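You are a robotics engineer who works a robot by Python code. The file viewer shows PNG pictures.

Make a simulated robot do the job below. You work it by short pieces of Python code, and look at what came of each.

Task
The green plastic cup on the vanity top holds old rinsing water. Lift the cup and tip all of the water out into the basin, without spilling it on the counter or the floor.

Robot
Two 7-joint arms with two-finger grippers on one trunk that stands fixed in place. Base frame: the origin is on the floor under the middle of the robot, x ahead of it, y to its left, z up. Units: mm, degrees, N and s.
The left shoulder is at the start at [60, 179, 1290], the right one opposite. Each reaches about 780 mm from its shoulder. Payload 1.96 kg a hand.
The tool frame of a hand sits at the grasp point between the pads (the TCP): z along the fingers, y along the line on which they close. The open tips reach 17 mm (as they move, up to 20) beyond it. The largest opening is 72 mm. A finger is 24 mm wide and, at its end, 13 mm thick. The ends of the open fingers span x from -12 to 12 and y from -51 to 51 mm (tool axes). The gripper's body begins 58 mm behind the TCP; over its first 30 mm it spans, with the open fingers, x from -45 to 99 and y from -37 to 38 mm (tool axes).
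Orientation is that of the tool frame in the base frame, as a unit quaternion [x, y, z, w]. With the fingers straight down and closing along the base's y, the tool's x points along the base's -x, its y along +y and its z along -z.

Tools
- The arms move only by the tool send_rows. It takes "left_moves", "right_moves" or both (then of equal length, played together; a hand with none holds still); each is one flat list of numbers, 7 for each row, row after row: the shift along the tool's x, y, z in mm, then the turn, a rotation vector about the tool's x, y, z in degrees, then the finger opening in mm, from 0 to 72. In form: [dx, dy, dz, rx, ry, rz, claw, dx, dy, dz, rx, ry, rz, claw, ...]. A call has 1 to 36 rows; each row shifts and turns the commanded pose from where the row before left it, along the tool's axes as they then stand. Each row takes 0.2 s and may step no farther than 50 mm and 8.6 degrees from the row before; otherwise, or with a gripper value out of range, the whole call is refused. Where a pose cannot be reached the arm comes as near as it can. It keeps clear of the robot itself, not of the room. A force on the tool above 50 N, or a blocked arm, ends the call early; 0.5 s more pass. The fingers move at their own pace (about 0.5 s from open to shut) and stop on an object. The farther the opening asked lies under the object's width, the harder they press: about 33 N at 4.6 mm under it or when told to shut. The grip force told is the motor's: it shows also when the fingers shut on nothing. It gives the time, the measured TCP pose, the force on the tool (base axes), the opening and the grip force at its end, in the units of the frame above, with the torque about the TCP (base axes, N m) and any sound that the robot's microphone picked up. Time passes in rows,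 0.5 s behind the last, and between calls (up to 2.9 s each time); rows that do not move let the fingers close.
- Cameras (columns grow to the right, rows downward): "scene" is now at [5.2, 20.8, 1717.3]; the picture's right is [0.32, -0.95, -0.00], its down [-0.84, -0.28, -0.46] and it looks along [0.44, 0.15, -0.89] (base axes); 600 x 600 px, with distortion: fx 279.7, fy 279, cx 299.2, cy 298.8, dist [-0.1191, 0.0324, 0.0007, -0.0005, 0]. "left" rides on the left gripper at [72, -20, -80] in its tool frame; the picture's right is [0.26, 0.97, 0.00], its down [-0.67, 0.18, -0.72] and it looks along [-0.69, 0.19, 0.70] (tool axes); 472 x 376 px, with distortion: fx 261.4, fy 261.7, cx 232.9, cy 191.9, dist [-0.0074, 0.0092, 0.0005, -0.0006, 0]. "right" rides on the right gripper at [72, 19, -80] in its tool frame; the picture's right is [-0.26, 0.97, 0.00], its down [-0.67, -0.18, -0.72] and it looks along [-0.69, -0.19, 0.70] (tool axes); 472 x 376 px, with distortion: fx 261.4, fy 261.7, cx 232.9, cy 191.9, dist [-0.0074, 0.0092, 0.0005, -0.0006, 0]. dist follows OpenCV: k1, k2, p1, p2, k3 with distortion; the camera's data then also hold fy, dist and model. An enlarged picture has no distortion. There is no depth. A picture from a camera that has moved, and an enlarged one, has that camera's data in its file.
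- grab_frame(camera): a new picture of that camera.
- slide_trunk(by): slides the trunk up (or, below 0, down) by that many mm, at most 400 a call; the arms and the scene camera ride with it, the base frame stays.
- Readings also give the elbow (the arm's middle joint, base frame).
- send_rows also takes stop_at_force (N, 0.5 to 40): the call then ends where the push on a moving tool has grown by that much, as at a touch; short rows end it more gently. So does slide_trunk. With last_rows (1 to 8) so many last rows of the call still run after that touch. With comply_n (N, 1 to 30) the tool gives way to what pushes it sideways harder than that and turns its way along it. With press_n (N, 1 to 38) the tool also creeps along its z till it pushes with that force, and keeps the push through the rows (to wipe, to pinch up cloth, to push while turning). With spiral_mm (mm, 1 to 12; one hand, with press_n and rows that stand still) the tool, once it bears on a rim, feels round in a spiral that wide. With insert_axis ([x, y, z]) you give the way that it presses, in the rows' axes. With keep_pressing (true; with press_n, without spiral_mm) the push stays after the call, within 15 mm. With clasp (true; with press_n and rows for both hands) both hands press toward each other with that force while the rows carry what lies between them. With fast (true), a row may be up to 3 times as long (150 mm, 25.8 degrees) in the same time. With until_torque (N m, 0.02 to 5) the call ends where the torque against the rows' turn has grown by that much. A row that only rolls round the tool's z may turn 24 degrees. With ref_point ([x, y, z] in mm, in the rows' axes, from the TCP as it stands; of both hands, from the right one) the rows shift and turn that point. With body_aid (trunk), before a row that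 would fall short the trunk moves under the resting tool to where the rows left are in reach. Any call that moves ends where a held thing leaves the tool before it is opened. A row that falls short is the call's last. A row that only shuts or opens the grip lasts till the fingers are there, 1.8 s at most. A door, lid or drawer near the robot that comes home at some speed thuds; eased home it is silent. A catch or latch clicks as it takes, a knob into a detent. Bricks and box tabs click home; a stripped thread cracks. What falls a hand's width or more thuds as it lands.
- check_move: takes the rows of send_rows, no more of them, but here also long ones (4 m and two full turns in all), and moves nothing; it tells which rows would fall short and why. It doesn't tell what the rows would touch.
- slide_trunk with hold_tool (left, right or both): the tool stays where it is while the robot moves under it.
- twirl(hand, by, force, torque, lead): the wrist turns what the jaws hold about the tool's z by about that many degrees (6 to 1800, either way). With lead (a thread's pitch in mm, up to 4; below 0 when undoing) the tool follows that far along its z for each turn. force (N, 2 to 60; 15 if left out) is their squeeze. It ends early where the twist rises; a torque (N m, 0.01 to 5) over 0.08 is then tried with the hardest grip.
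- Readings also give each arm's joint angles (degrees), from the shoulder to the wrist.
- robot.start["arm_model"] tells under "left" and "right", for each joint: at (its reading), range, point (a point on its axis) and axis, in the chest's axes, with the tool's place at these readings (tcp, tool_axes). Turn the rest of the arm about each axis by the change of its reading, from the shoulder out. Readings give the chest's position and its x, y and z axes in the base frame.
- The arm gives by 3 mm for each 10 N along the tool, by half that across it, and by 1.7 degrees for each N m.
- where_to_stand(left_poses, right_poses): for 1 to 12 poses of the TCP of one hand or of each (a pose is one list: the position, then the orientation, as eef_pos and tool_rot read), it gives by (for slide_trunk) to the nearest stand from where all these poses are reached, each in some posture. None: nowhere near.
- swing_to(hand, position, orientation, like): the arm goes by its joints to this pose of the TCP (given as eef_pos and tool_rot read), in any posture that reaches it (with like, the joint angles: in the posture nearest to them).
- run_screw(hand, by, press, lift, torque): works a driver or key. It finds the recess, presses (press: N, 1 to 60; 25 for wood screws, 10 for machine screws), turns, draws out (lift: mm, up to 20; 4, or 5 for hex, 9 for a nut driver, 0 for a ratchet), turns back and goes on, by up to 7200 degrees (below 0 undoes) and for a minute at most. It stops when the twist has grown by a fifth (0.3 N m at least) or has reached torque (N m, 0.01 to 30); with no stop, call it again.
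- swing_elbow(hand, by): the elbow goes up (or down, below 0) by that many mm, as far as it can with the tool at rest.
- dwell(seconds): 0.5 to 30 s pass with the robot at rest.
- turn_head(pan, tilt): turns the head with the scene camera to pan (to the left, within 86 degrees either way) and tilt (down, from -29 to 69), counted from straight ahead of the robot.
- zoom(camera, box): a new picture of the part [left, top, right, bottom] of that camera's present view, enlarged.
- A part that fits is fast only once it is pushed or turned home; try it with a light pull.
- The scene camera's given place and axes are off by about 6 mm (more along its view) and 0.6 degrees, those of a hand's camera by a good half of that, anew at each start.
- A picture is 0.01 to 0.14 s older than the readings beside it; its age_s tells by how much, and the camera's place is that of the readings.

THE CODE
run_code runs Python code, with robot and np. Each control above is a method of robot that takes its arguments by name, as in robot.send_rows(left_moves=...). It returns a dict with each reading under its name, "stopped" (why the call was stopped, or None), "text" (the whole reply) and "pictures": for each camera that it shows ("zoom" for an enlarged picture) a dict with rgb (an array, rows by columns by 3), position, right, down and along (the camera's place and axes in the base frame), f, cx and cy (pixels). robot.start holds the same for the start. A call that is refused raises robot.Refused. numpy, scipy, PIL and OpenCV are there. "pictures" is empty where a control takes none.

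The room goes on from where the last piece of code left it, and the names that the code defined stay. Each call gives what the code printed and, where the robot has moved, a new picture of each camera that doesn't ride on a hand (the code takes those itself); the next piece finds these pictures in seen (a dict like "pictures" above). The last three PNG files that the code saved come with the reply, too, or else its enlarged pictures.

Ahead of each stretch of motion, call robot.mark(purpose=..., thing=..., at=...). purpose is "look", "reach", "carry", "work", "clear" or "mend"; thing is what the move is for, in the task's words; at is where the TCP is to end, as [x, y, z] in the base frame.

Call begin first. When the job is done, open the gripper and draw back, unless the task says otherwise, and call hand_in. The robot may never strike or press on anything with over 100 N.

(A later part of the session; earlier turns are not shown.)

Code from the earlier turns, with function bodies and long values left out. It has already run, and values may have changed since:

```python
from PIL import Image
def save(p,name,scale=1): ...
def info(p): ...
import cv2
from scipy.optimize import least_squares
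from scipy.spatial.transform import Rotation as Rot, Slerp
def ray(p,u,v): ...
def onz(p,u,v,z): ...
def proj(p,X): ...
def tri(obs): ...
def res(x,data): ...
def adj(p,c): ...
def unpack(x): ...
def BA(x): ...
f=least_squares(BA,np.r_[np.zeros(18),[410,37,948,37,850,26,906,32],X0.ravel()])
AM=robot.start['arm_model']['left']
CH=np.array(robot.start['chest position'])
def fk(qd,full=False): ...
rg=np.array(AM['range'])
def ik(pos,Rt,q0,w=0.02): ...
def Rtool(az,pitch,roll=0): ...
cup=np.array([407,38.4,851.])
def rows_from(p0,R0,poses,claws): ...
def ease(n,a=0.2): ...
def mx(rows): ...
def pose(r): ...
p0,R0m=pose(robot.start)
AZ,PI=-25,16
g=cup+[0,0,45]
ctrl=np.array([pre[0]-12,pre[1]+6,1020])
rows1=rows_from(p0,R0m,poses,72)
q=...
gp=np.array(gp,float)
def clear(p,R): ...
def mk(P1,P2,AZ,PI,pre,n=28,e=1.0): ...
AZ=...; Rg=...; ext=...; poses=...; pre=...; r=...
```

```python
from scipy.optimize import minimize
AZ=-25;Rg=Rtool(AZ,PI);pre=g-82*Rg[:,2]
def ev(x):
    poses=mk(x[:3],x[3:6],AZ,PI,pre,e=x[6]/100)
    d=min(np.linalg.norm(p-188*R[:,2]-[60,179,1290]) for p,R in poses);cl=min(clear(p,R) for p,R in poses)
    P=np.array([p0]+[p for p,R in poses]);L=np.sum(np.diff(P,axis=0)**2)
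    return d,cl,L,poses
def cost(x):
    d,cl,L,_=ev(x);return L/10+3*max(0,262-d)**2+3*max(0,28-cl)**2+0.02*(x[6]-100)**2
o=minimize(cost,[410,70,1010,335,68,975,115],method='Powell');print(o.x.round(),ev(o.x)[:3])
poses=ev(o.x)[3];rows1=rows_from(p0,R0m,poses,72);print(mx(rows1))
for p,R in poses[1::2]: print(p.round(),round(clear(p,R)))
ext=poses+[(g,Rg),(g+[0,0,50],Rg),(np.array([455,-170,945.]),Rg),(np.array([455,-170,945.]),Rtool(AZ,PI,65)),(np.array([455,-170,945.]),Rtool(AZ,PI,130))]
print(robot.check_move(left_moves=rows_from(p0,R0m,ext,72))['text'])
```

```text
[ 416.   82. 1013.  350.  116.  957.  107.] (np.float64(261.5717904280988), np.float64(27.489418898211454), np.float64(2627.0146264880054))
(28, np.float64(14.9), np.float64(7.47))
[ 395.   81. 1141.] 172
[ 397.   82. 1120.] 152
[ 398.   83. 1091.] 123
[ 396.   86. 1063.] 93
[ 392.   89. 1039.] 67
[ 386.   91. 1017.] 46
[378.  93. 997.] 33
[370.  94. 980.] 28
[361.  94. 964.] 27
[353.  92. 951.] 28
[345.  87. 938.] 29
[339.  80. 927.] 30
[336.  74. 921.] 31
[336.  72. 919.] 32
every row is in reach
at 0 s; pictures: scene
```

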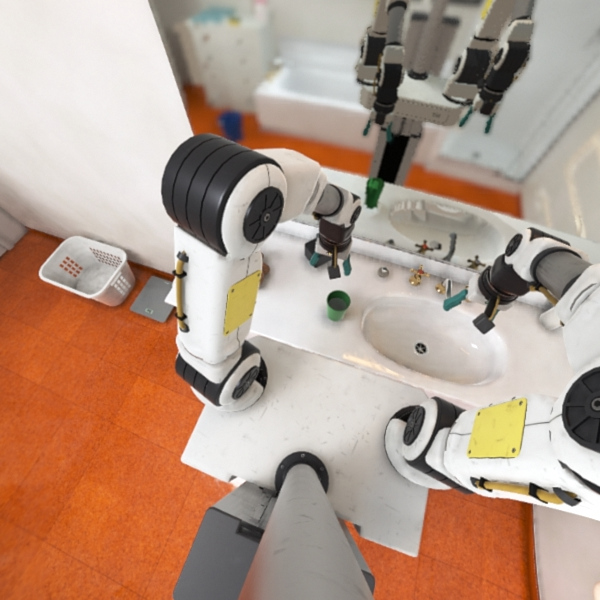

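```python
robot.mark(purpose='reach',thing='green plastic cup',at=pre.round(1).tolist())
r=robot.send_rows(left_moves=rows1);print(r['text'])
cmd=poses[-1]
L1=robot.grab_frame(camera='left')['pictures']['left'];save(L1,'l1.png',2);print(info(L1))
zl1=robot.zoom(camera='left',box=[80,0,380,240])['pictures']['zoom'];save(zl1,'zl1.png',2)
r1=r
```

```text
time: 6.5
left_eef_pos: [334.9, 73.8, 919.6]
left_tool_rot: [0.78, -0.175, 0.587, 0.129]
left_contact_force: [-0.1, -0.1, 0.1]
left_wrist_torque: [0.01, 0.04, 0.06]
left_opening: 72.1
left_grasp_force: 0.0
left_joint angles: [66.7, 109.8, 21.1, 123.8, -64.1, -62.5, 118.7]
left_elbow: [167.6, 398.7, 1166.3]
right_eef_pos: [332.2, -223.8, 1221.7]
right_tool_rot: [0.0, 1.0, 0.001, 0.001]
right_contact_force: [-0.5, -0.6, 0.1]
right_wrist_torque: [0.02, 0.03, 0.01]
right_opening: 72.0
right_grasp_force: 0.1
right_joint angles: [8.8, -7.4, -0.8, 132.3, -0.1, 55.1, -9.5]
right_elbow: [56.9, -180.9, 1565.0]
left joints allow a turn about the tool's z of: [360.0, -60.0]
trunk travel left (down, up): [-835.0, 155.0]
chest position: [-0.2, 0.6, 1289.5]
chest axes: [[1.0, 0.0, -0.0008], [0.0, 1.0, -0.0003], [0.0008, 0.0003, 1.0]]
head pan, tilt: [18.7, 62.3]
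{'position': [292.6, 116.5, 1010.8], 'right': [-0.3462, -0.9047, 0.2483], 'down': [-0.8684, 0.2088, -0.4497], 'along': [0.355, -0.3712, -0.858], 'f': 261.4, 'cx': 232.9, 'cy': 191.9, 'fy': 261.7, 'dist': [-0.0074, 0.0092, 0.0005, -0.0006, 0.0], 'model': 'radial', 'age_s': 0.021}
at 6 s; pictures: scene, l1.png, zl1.png
```

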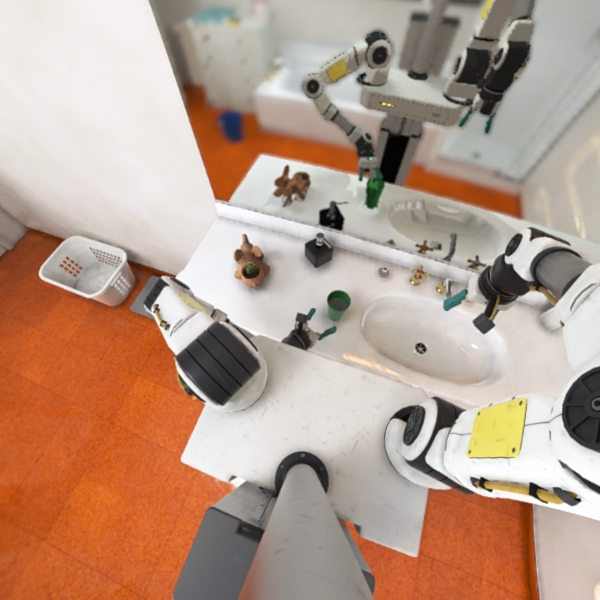

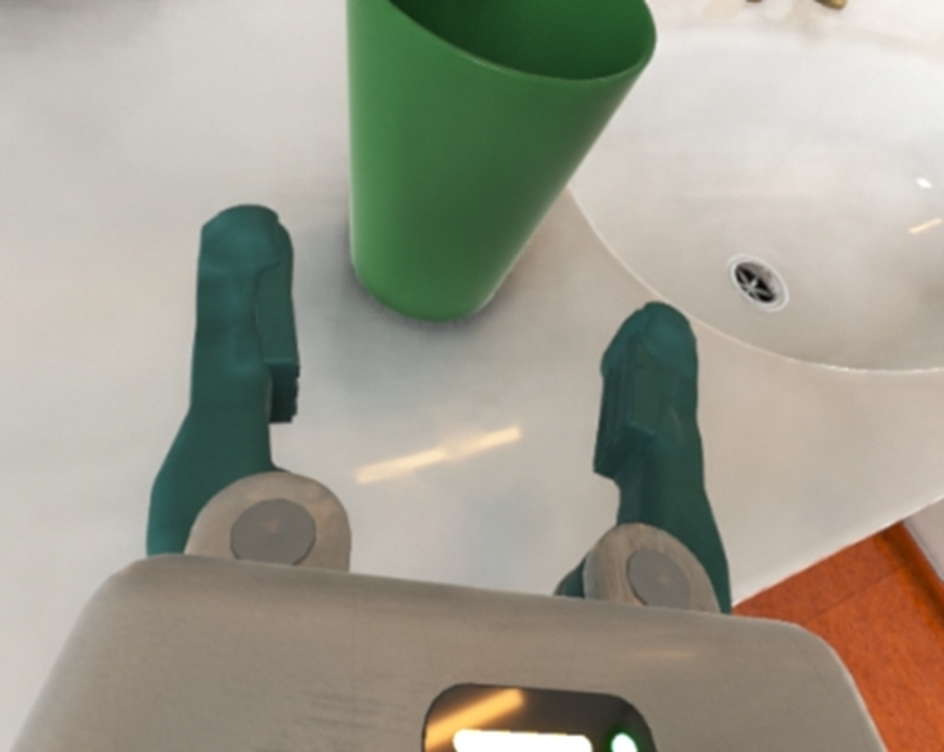

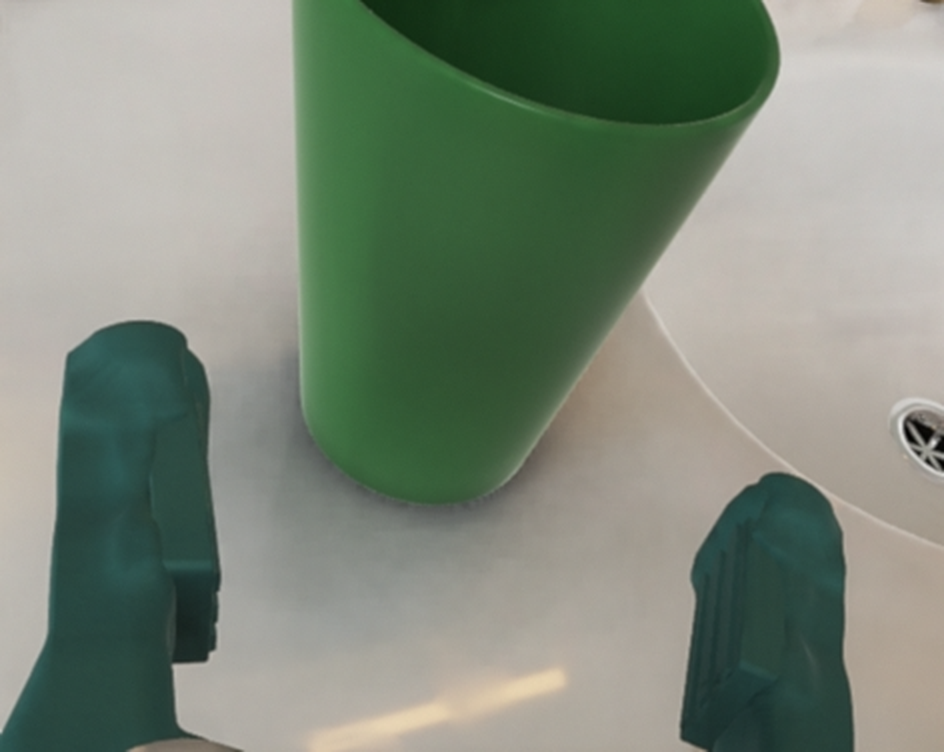

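```python
p1,R1=pose(r1)
rim1=[(362,8),(400,42),(450,74),(520,108),(600,128),(670,133),(730,120),(768,92),(780,55),(766,5)]
base1=[(308,430),(330,462),(370,488),(430,503),(480,496),(512,477)]
sil1=[(293,20),(296,150),(299,300),(301,390),(745,133),(700,202),(645,283),(585,370),(535,445)]
fing=[((217,570),(742,665),36),((208,660),(682,737),None),((176,567),(783,680),None)]
def c1of(cl):
    M=R1@R0m.T;return np.r_[M@cl[:3],M@cl[3:]]
def BA2(x):
    r=list(BA(x[:-15]));C,c,X=unpack(x[:-15]);F=x[-15:-6].reshape(3,3);e=x[-6:]
    r+=list(e/[.7,.7,.7,.15,.15,.15])
    q=adj(zl1,c1of(C['l'])+e)
    for pp,z,rad in((rim1,c[2],c[3]),(base1,c[4],c[5])):
        for u,v in pp:
            P=onz(q,u/2,v/2,z);r.append((np.hypot(*(P[:2]-c[:2]))-rad)/.5)
    zs=np.linspace(c[4]-10,c[2]+10,300)
    for u,v in sil1:
        o,d=ray(q,u/2,v/2);P=o+np.outer((zs-o[2])/d[2],d)
        r.append((np.hypot(*(P[:,:2]-c[:2]).T)-(c[5]+(c[3]-c[5])*(zs-c[4])/(c[2]-c[4]))).min()/.4)
    o,d=ray(q,928/2,447/2);r+=list(np.cross(d,X[5]-o)/1.)
    q=adj(zl1,c1of(C['l']))
    for (a,b,y),Fi in zip(fing,F):
        for (u,v),sg in((a,-1),(b,1)):
            o,d=ray(q,u/2,v/2);r+=list(np.cross(d,p1+R1@(Fi*[1,sg,1])-o)/.5)
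        if y: r.append((Fi[1]-y)/.8)
    return np.array(r)
f2=least_squares(BA2,np.r_[f.x,[10,36,-20,-10,36,-20,10,42,-20],np.zeros(6)])
C2,c2,X2=unpack(f2.x[:-15]);print({k:v.round(2) for k,v in C2.items()});print(c2.round(1));print(f2.x[-15:].round(1));print(np.std(f2.fun));print(X2[5])
print('cup axis at grasp height in tool frame',R1.T@(np.r_[c2[:2],c2[4]+45]-f2.x[-6:-3]-p1))
print('cmd',cmd[0],'meas',p1,np.degrees(Rot.from_matrix(cmd[1].T@R1).as_rotvec()))
im=cv2.resize(zl1['rgb'],None,fx=2,fy=2);q=adj(zl1,c1of(C2['l'])+f2.x[-6:]);th=np.linspace(0,2*np.pi,90)
for z,rad in((c2[2],c2[3]),(c2[4],c2[5])):
    for u,v in proj(q,np.c_[c2[0]+rad*np.cos(th),c2[1]+rad*np.sin(th),np.full(90,z)])*2: cv2.circle(im,(int(u),int(v)),2,(255,0,0),-1)
Image.fromarray(im).save('ov.png')
```

```text
{'c': array([-4.29,  2.12, -0.14,  0.14,  0.35,  0.7 ]), 'l': array([ 5.82, -0.74, -1.21,  0.34, -0.06,  0.28]), 'r': array([ 0.49,  2.4 ,  0.41,  0.39,  0.21, -0.37])}
[411.3  41.8 946.6  37.1 847.8  29.3 904.3  31.6]
[ -5.3  34.2  -9.1 -22.   33.7  -9.3  -1.3  36.8 -13.9  -0.2  -1.1  -0.3
  -0.1   0.1  -0.1]
0.5442768652864912
[ 440.06972447 -301.72843663  714.91195577]
cup axis at grasp height in tool frame [-2.53473036 -4.44122854 86.62669827]
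cmd [335.56168525  71.71223326 918.60226318] meas [334.9  73.8 919.6] [-0.03852588 -0.1258633   0.26205017]
at 6 s; pictures: ov.png
```

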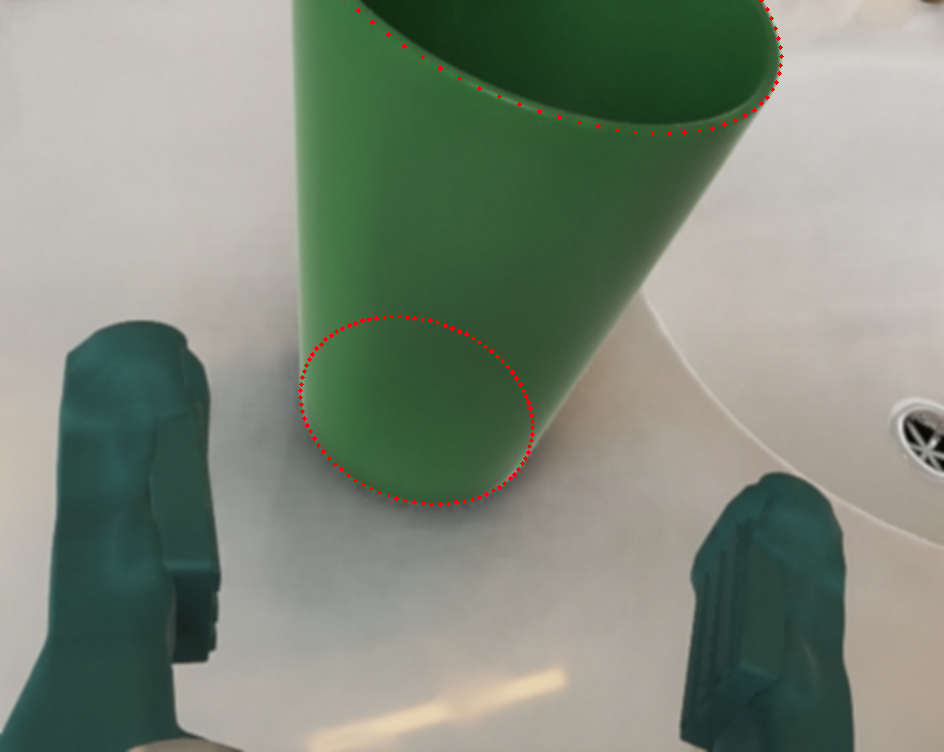

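```python
fl=robot.zoom(camera='left',box=[50,95,210,223])['pictures']['zoom'];fr=robot.zoom(camera='left',box=[245,135,405,263])['pictures']['zoom']
def bright(p,n,s=2):
    a=(255*(p['rgb']/255.)**0.55).astype(np.uint8);Image.fromarray(cv2.resize(a,None,fx=s,fy=s,interpolation=cv2.INTER_CUBIC)).save(n)
bright(fl,'fl.png');bright(fr,'fr.png')
zs1=robot.zoom(camera='scene',box=[278,280,358,360])['pictures']['zoom'];save(zs1,'zs1.png',1.5)
fs=fing;fing=[]
f3=least_squares(BA2,f2.x);C3,c3,X3=unpack(f3.x[:-15]);print({k:v.round(2) for k,v in C3.items()});print(c3.round(1))
print('no fingers',R1.T@(np.r_[c3[:2],c3[4]+45]-f3.x[-6:-3]-p1))
```

```text
{'c': array([-5.48,  2.12, -1.7 ,  0.11,  0.27,  0.87]), 'l': array([ 4.3 ,  1.46,  0.35,  0.04, -0.02,  0.35]), 'r': array([-0.06,  3.32,  1.23,  0.4 ,  0.16, -0.09])}
[409.4  42.5 949.   37.  850.7  29.1 906.9  31.5]
no fingers [-0.37098933 -3.33679989 84.12805084]
at 6 s; pictures: fl.png, fr.png, zs1.png
```

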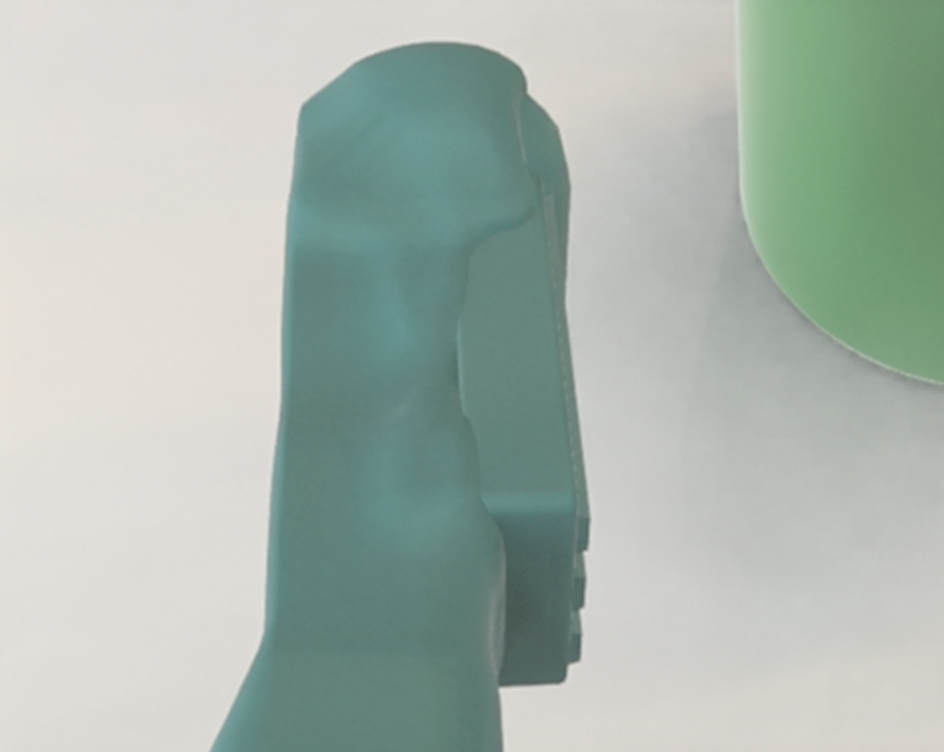

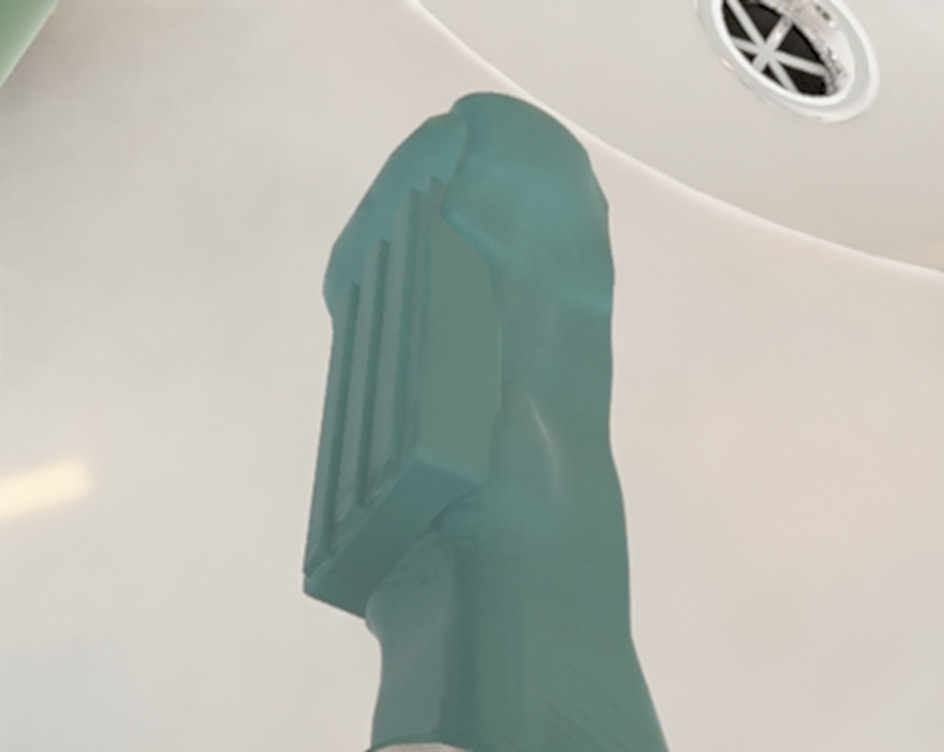

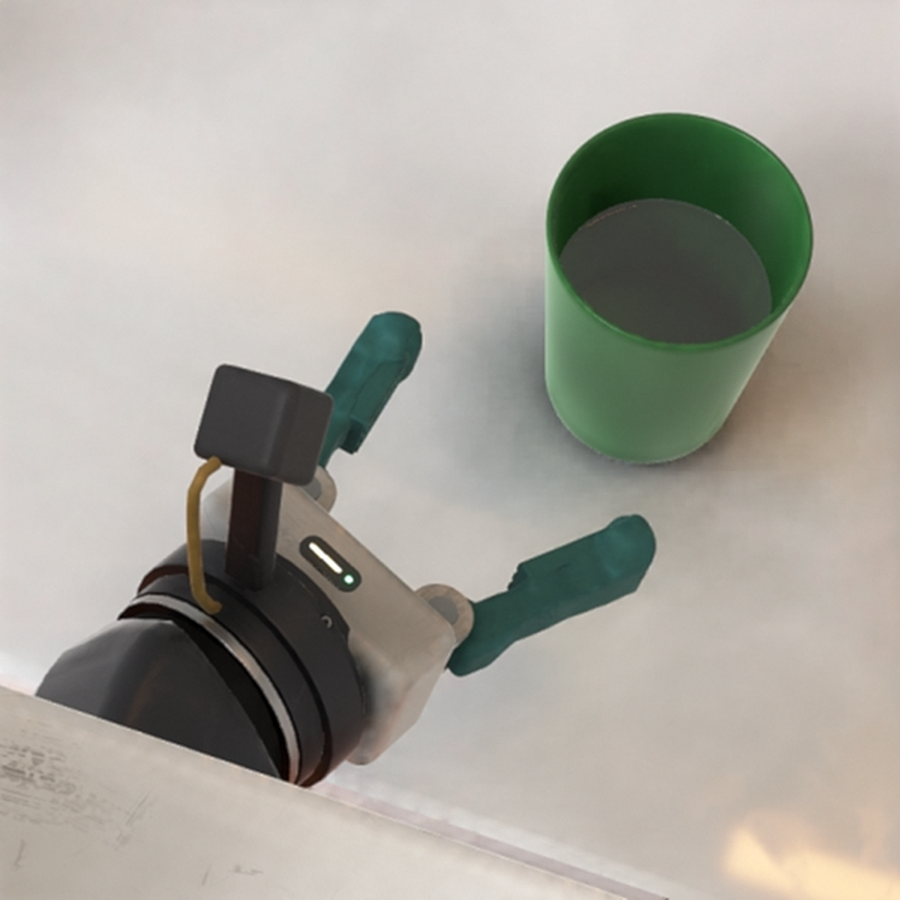

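```python
FO={'rt':[('l',fl,573/2,497/2,1,-1),('l',fr,415/2,452/2,1,1),('l',fl,565/2,682/2,-1,-1),('l',fr,304/2,590/2,-1,1),('c',zs1,362/1.5,425/1.5,1,-1),('c',zs1,519/1.5,566/1.5,1,1)],
'ft':[('l',fl,543/2,182/2,1,-1),('l',fr,435/2,178/2,1,1)],
'pv':[('l',L1,273/2,532/2,1,-1),('l',L1,657/2,578/2,1,1),('c',zs1,441/1.5,610/1.5,1,1)]}
def BA3(x):
    r=list(BA2(x));C,c,X=unpack(x[:-15]);F=x[-15:-6].reshape(3,3)
    for Fi,v in zip(F,FO.values()):
        for k,p,u,w,sx,sy in v:
            o,d=ray(adj(p,c1of(C['l']) if k=='l' else C['c']),u,w)
            r+=list(np.cross(d,p1+(x[-6:-3] if k=='c' else 0)+R1@(Fi*[sx,sy,1])-o)/(.3 if k=='l' else .7))
    r.append((F[0,0]-F[1,0])/.3)
    return np.array(r)
x0=f3.x.copy();x0[-15:-6]=[8,28,-20,8,36,5,15,22,-52]
f4=least_squares(BA3,x0);C4,c4,X4=unpack(f4.x[:-15]);print({k:v.round(2) for k,v in C4.items()});print(c4.round(1));print(f4.x[-15:].round(1),np.std(f4.fun))
print('cup in tool',R1.T@(np.r_[c4[:2],c4[4]+45]-f4.x[-6:-3]-p1))
# plan view of the fingers in the tool's y-z plane
q=adj(zs1,C4['c']);k=5
zz=np.arange(130,-80,-1/k);yy=np.arange(-80,80,1/k);G=np.stack(np.meshgrid(zz,yy,indexing='ij'),-1).reshape(-1,2)
outs=[]
for pp,qq,off in((zs1,q,f4.x[-6:-3]),(L1,adj(L1,c1of(C4['l'])),0)):
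    W=p1+off+np.c_[np.full(len(G),8),G[:,1],G[:,0]]@R1.T
    uv=proj(qq,W).reshape(len(zz),len(yy),2).astype(np.float32);im=cv2.remap((255*(pp['rgb']/255.)**.7).astype(np.uint8),uv[...,0],uv[...,1],cv2.INTER_CUBIC)
    for z in range(-60,130,20): cv2.line(im,(0,(130-z)*k),(800,(130-z)*k),(0,0,255),1);cv2.putText(im,str(z),(0,(130-z)*k),0,.5,(0,0,255))
    for y in(-36,0,36): cv2.line(im,((80+y)*k,0),((80+y)*k,1050),(255,0,0),1)
    cv2.circle(im,(400,130*k),int(32.5*k),(255,255,0),1)
    outs.append(im)
Image.fromarray(np.hstack(outs)).save('plan.png')
```

```text
{'c': array([-6.56,  1.73, -1.56,  0.13,  0.23,  0.93]), 'l': array([ 3.48,  2.85,  1.52, -0.12,  0.  ,  0.3 ]), 'r': array([-0.37,  3.7 ,  1.88,  0.4 ,  0.15,  0.03])}
[408.4  42.8 950.1  37.  852.   29.1 908.1  31.5]
[  7.7  29.  -21.4   7.7  37.3   6.4   9.2  24.9 -50.8   0.1   0.6  -0.2
  -0.1   0.1  -0. ] 0.48189767178631454
cup in tool [ 0.56081666 -2.41541055 82.93267947]
at 6 s; pictures: plan.png
```

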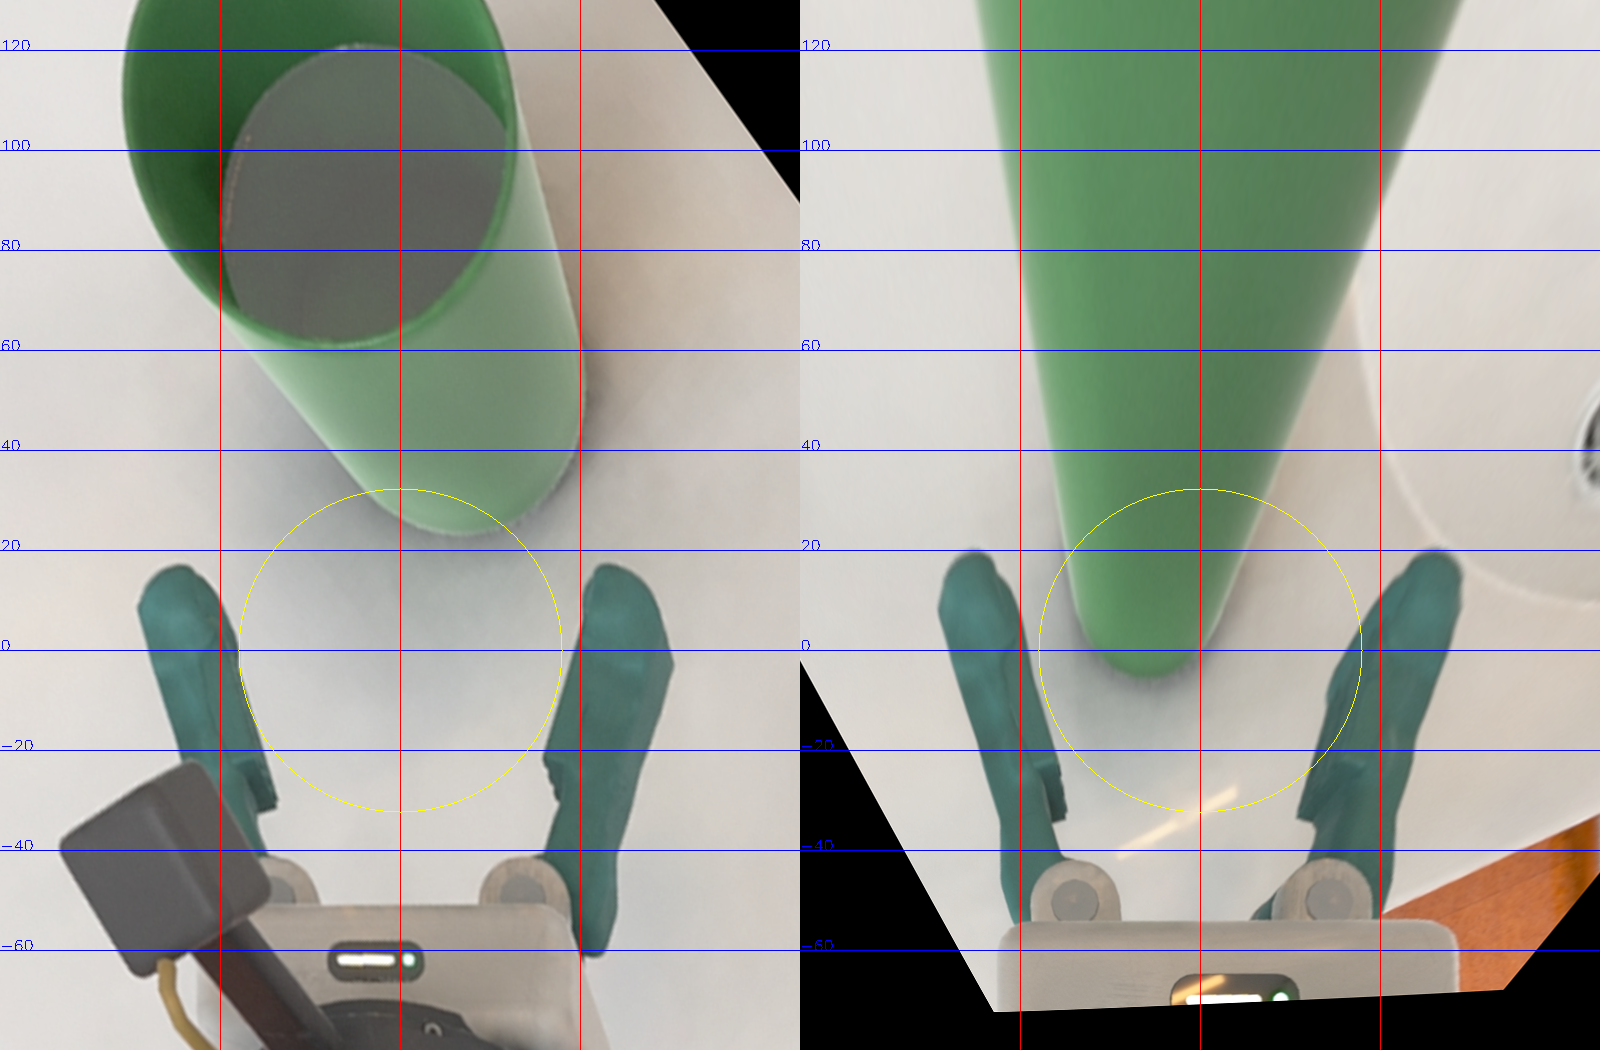

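```python
cup=np.array([408.4,42.5,852.])
pc,Rc=cmd
d=np.array([-6.2,-2.5,77.8])
ps=[(pc+Rc@(d*[min(1,1.5*t),min(1,1.5*t),t]),Rc) for t in ease(9,.35)]
off=p1-pc
robot.mark(purpose='reach',thing='green plastic cup',at=(ps[-1][0]+off).round(1).tolist())
r=robot.send_rows(left_moves=rows_from(pc,Rc,ps,72));cmd=ps[-1]
def show(r):
    print({k:r[k] for k in r if k.startswith('left') or k in('stopped','time','chest position') or 'sound' in k})
show(r);r2=r
L2=robot.grab_frame(camera='left')['pictures']['left'];save(L2,'l2.png',2)
zs2=robot.zoom(camera='scene',box=[278,280,358,360])['pictures']['zoom'];save(zs2,'zs2.png',1.5)
```

```text
{'stopped': None, 'time': 8.5, 'left_eef_pos': [403.2, 44.0, 890.7], 'left_tool_rot': [0.78, -0.174, 0.587, 0.129], 'left_contact_force': [0.4, 0.2, -1.2], 'left_wrist_torque': [0.0, -0.01, 0.0], 'left_opening': 72.1, 'left_grasp_force': 0.0, 'left_joint angles': [59.3, 117.3, 32.2, 110.0, -58.4, -55.4, 119.6], 'left_elbow': [192.1, 365.1, 1138.4], "left joints allow a turn about the tool's z of": [360.0, -70.0], 'chest position': [0.1, 0.4, 1289.5]}
at 9 s; pictures: scene, l2.png, zs2.png
```

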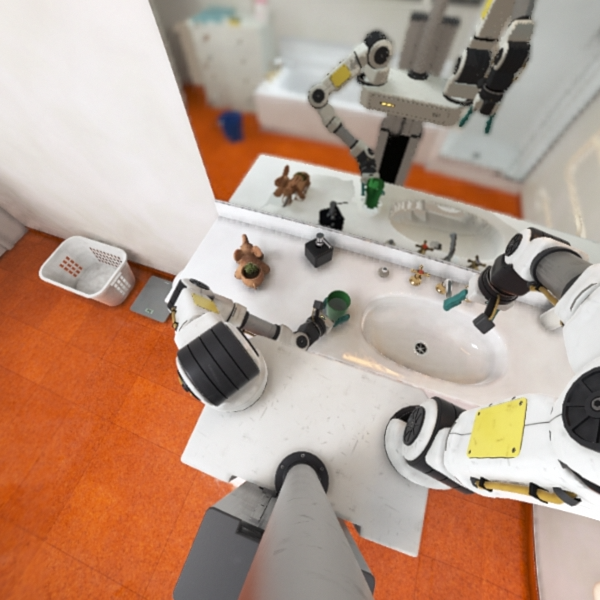

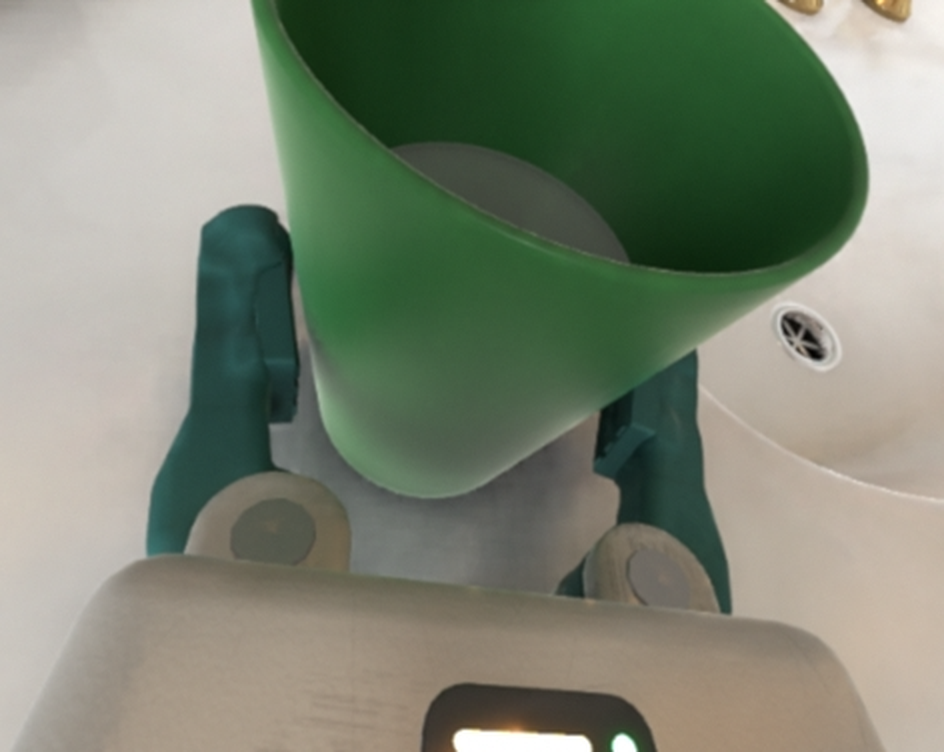

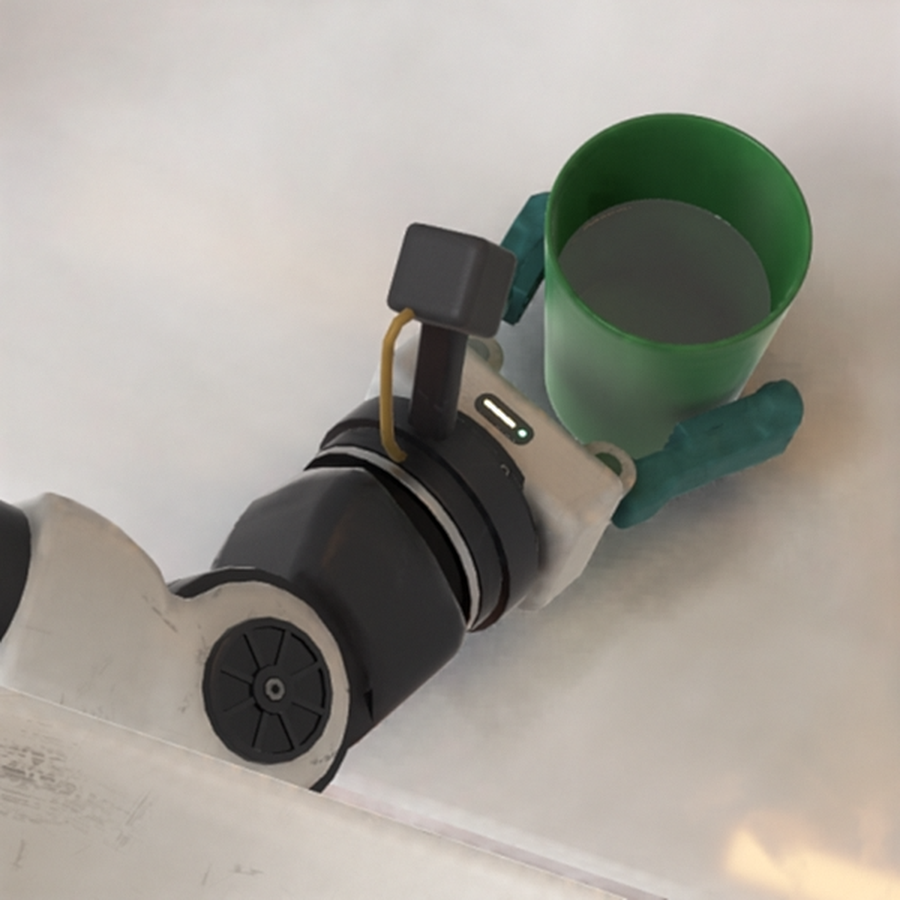

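```python
r=robot.send_rows(left_moves=[0,0,0,0,0,0,64]*2);show(r);r3=r
L3=robot.grab_frame(camera='left')['pictures']['left'];save(L3,'l3.png',2)
zs3=robot.zoom(camera='scene',box=[278,280,358,360])['pictures']['zoom'];save(zs3,'zs3.png',1.5)
```

```text
{'stopped': 'stopped in row 2 (left hand): the held thing left the tool; the commanded pose is now the measured one', 'time': 10.5, 'left_eef_pos': [403.2, 44.2, 890.7], 'left_tool_rot': [0.78, -0.174, 0.587, 0.13], 'left_contact_force': [-0.9, 1.0, -0.2], 'left_mean force': [0.02, 0.17, 0.04], 'left_wrist_torque': [0.05, -0.04, 0.0], 'left_opening': 64.3, 'left_grasp_force': 1.3, 'left_joint angles': [59.3, 117.3, 32.2, 110.0, -58.7, -55.4, 119.8], 'left_elbow': [192.1, 362.4, 1140.8], "left joints allow a turn about the tool's z of": [360.0, -70.0], 'chest position': [0.1, 0.4, 1289.5]}
at 11 s; pictures: scene, l3.png, zs3.png
```

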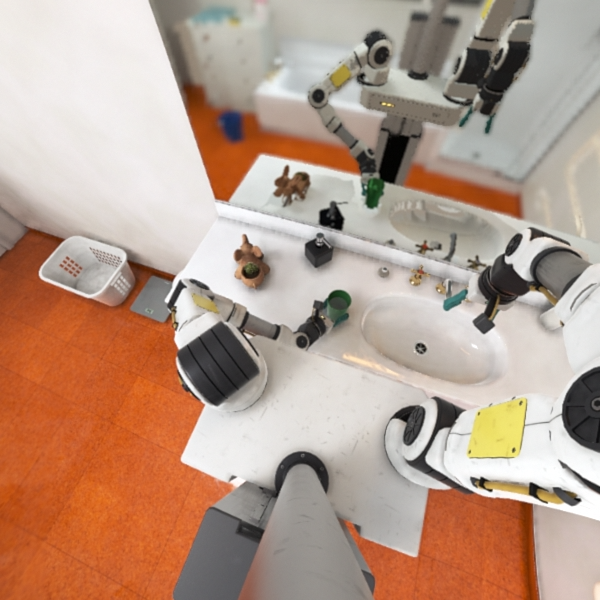

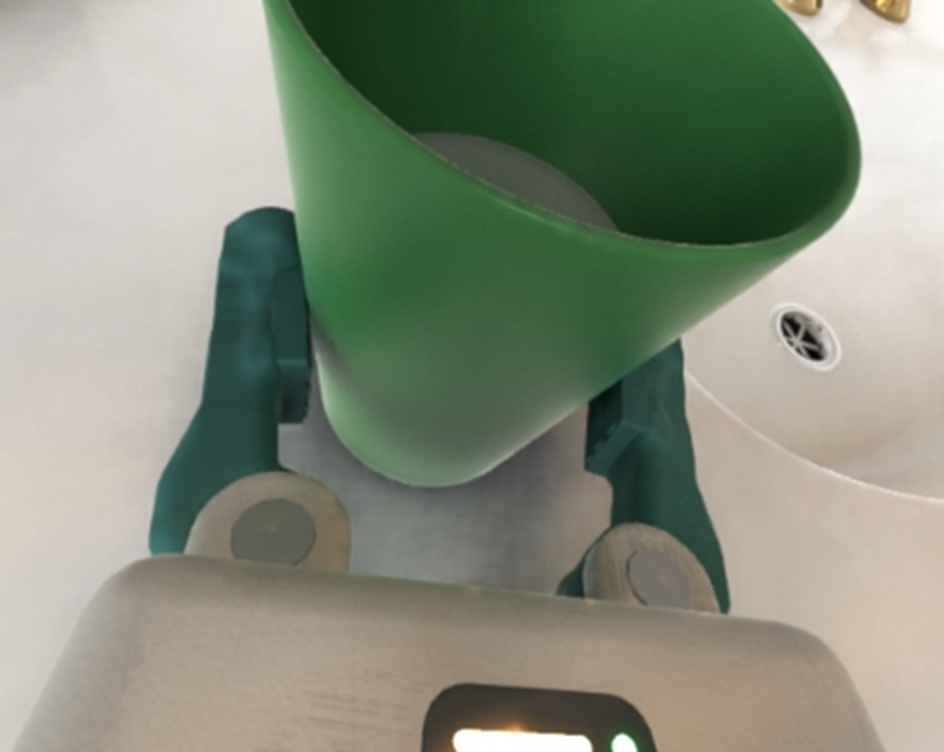

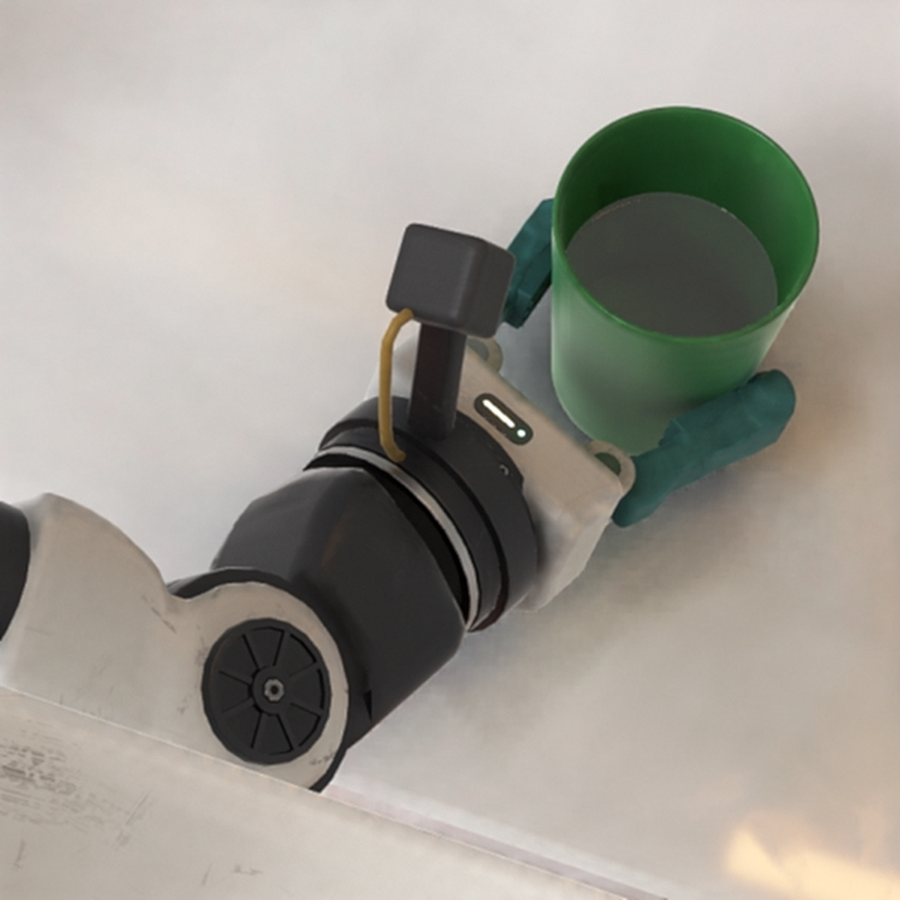

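```python
print(r3['text'])
rr=robot.zoom(camera='scene',box=[278,280,358,360]);zs4=rr['pictures']['zoom'];print(rr['text'][:600])
def mask(p):
    a=p['rgb'].astype(int);return (a[...,1]-a[...,0]>18)&(a[...,1]-a[...,2]>18)
for p in(zs1,zs2,zs3,zs4):
    m=mask(p);m[230:]=0
    cs=max(cv2.findContours(m.astype(np.uint8),cv2.RETR_EXTERNAL,cv2.CHAIN_APPROX_NONE)[0],key=len)
    h=cv2.convexHull(cs)[:,0].astype(float);h=h[h[:,1]<150]
    q=adj(p,C4['c']);P=np.array([onz(q,u,v,950) for u,v in h])
    ff=least_squares(lambda x:np.hypot(*(P[:,:2]-x[:2]).T)-x[2],[408,42,37]);print(ff.x.round(2),p['position'])
Rr=robot.grab_frame(camera='right')['pictures']['right'];save(Rr,'r1.png',2)
zm=robot.zoom(camera='scene',box=[335,140,405,210])['pictures']['zoom'];save(zm,'zm.png',1.5)
fl2=robot.zoom(camera='left',box=[70,95,230,223])['pictures']['zoom'];bright(fl2,'fl2.png')
```

```text
time: 10.5
left_eef_pos: [403.2, 44.2, 890.7]
left_tool_rot: [0.78, -0.174, 0.587, 0.13]
left_contact_force: [-0.9, 1.0, -0.2]
left_mean force: [0.02, 0.17, 0.04]
left_wrist_torque: [0.05, -0.04, 0.0]
left_opening: 64.3
left_grasp_force: 1.3
left_joint angles: [59.3, 117.3, 32.2, 110.0, -58.7, -55.4, 119.8]
left_elbow: [192.1, 362.4, 1140.8]
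right_eef_pos: [332.4, -223.9, 1221.6]
right_tool_rot: [0.0, 1.0, 0.001, 0.001]
right_contact_force: [0.7, 0.8, 0.3]
right_mean force: [0.33, 0.0, 0.05]
right_wrist_torque: [-0.02, -0.01, -0.02]
right_opening: 72.0
right_grasp_force: 0.0
right_joint angles: [8.8, -7.4, -0.8, 132.3, -0.1, 55.1, -9.5]
right_elbow: [56.9, -180.9, 1565.0]
left joints allow a turn about the tool's z of: [360.0, -70.0]
trunk travel left (down, up): [-835.0, 155.0]
chest position: [0.1, 0.4, 1289.5]
chest axes: [[1.0, 0.0, -0.001], [0.0, 1.0, -0.0002], [0.001, 0.0002, 1.0]]
head pan, tilt: [18.7, 62.3]
stopped in row 2 (left hand): the held thing left the tool; the commanded pose is now the measured one
7.41 times; it has an f, cx and cy of its own
[408.66  43.42  36.69] [   4.6   21.9 1717.3]
[408.4   43.47  36.82] [   5.    21.6 1717.3]
[411.23  42.23  36.79] [   5.    21.7 1717.2]
[411.28  42.23  36.76] [   5.    21.7 1717.2]
at 11 s; pictures: r1.png, zm.png, fl2.png
```

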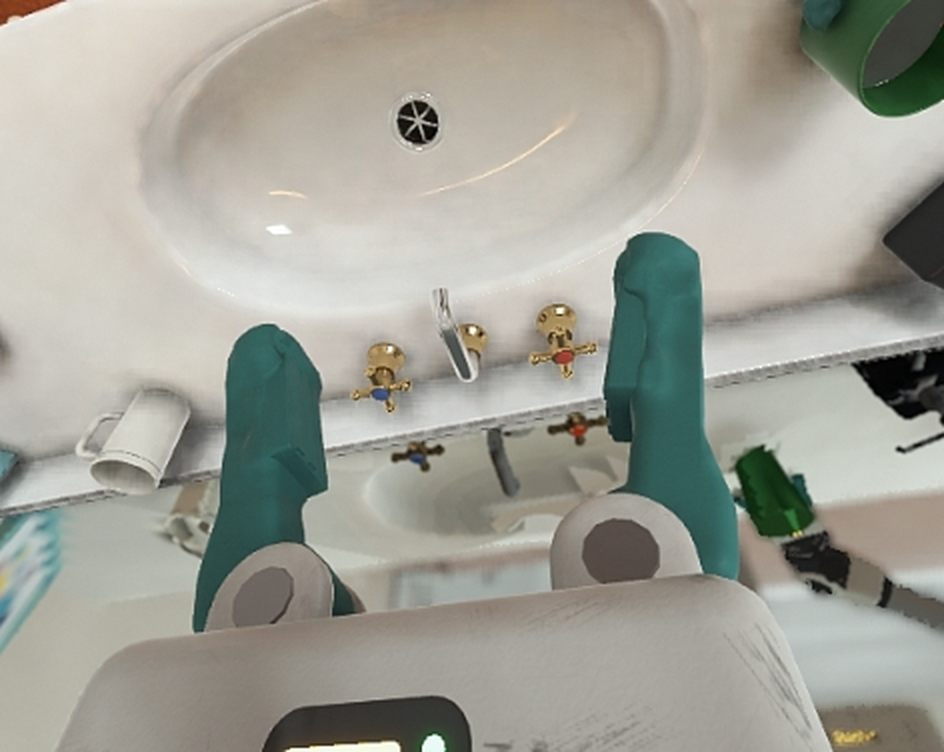

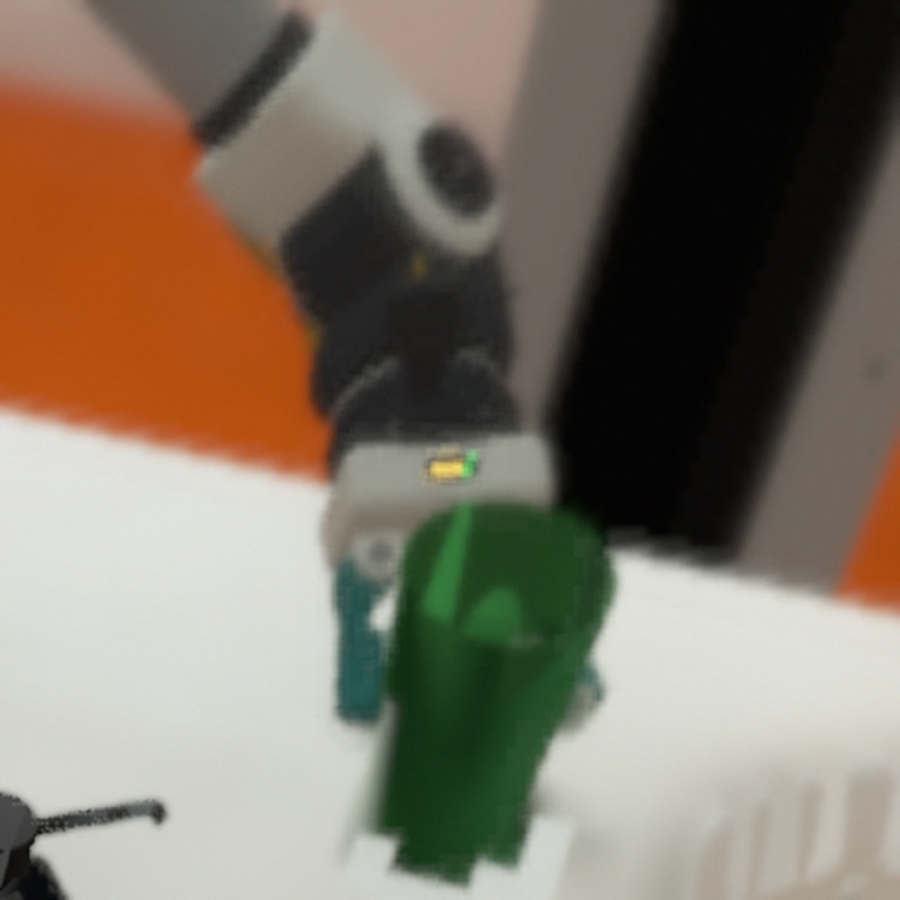

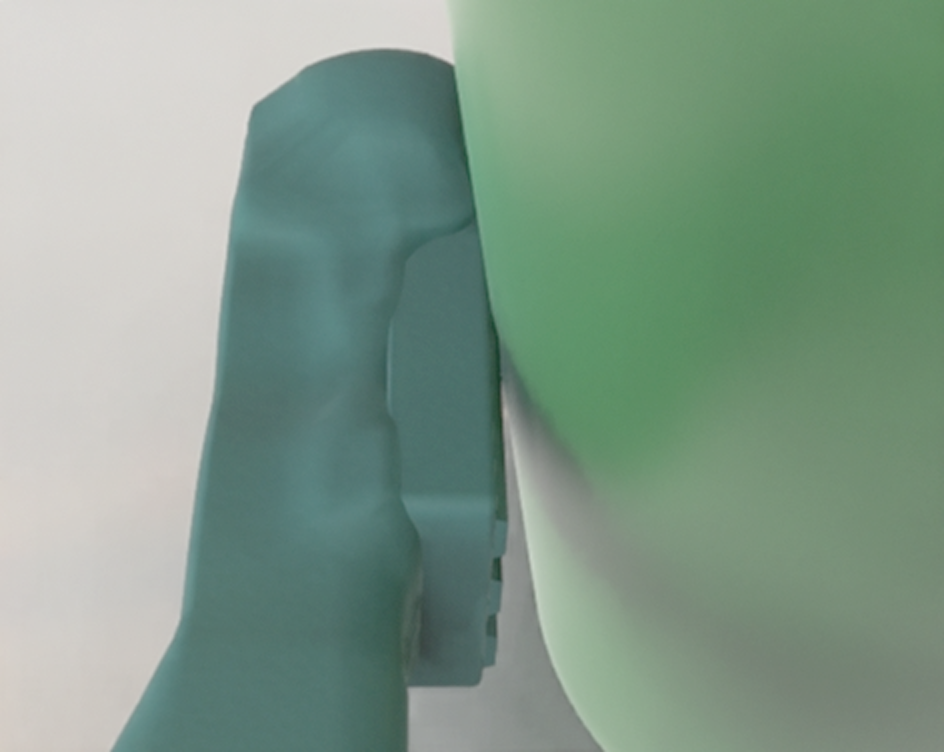

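```python
def cupxy(p,z=950):
    m=mask(p)
    cs=max(cv2.findContours(m.astype(np.uint8),cv2.RETR_EXTERNAL,cv2.CHAIN_APPROX_NONE)[0],key=len)
    h=cv2.convexHull(cs)[:,0].astype(float);h=h[h[:,1]<h[:,1].min()+75]
    q=adj(p,C4['c']);P=np.array([onz(q,u,v,z) for u,v in h])
    return least_squares(lambda x:np.hypot(*(P[:,:2]-x[:2]).T)-x[2],[*(P[:,:2].mean(0)-[20,0]),37]).x.round(2)
robot.mark(purpose='reach',thing='green plastic cup',at=r3['left_eef_pos'])
r=robot.send_rows(left_moves=[0,0,0,0,0,0,60.8]);show(r);r4=r
for i in range(3):
    rr=robot.zoom(camera='scene',box=[278,280,358,360]);zs5=rr['pictures']['zoom'];print(cupxy(zs5),{k:v for k,v in rr.items() if k not in('pictures','text')})
rr=robot.grab_frame(camera='left');print(rr['text']);L4=rr['pictures']['left'];save(L4,'l4.png',2);save(zs5,'zs5.png',1.5)
```

```text
{'stopped': None, 'time': 11.4, 'left_eef_pos': [403.2, 44.1, 890.8], 'left_tool_rot': [0.78, -0.174, 0.587, 0.13], 'left_contact_force': [0.1, 1.0, 0.0], 'left_mean force': [0.04, 0.29, 0.2], 'left_wrist_torque': [-0.03, -0.02, 0.0], 'left_opening': 64.3, 'left_grasp_force': 19.3, 'left_joint angles': [59.3, 117.3, 32.2, 110.0, -58.5, -55.4, 119.7], 'left_elbow': [192.1, 362.4, 1140.8], "left joints allow a turn about the tool's z of": [360.0, -70.0], 'chest position': [0.2, 0.5, 1289.5]}
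[411.35  42.11  36.78] {'stopped': None, '7.41 times; it has an f, cx and cy of its own': ''}
[411.32  42.12  36.79] {'stopped': None, '7.41 times; it has an f, cx and cy of its own': ''}
[411.35  42.14  36.76] {'stopped': None, '7.41 times; it has an f, cx and cy of its own': ''}
taken
at 11 s; pictures: scene, l4.png, zs5.png
```

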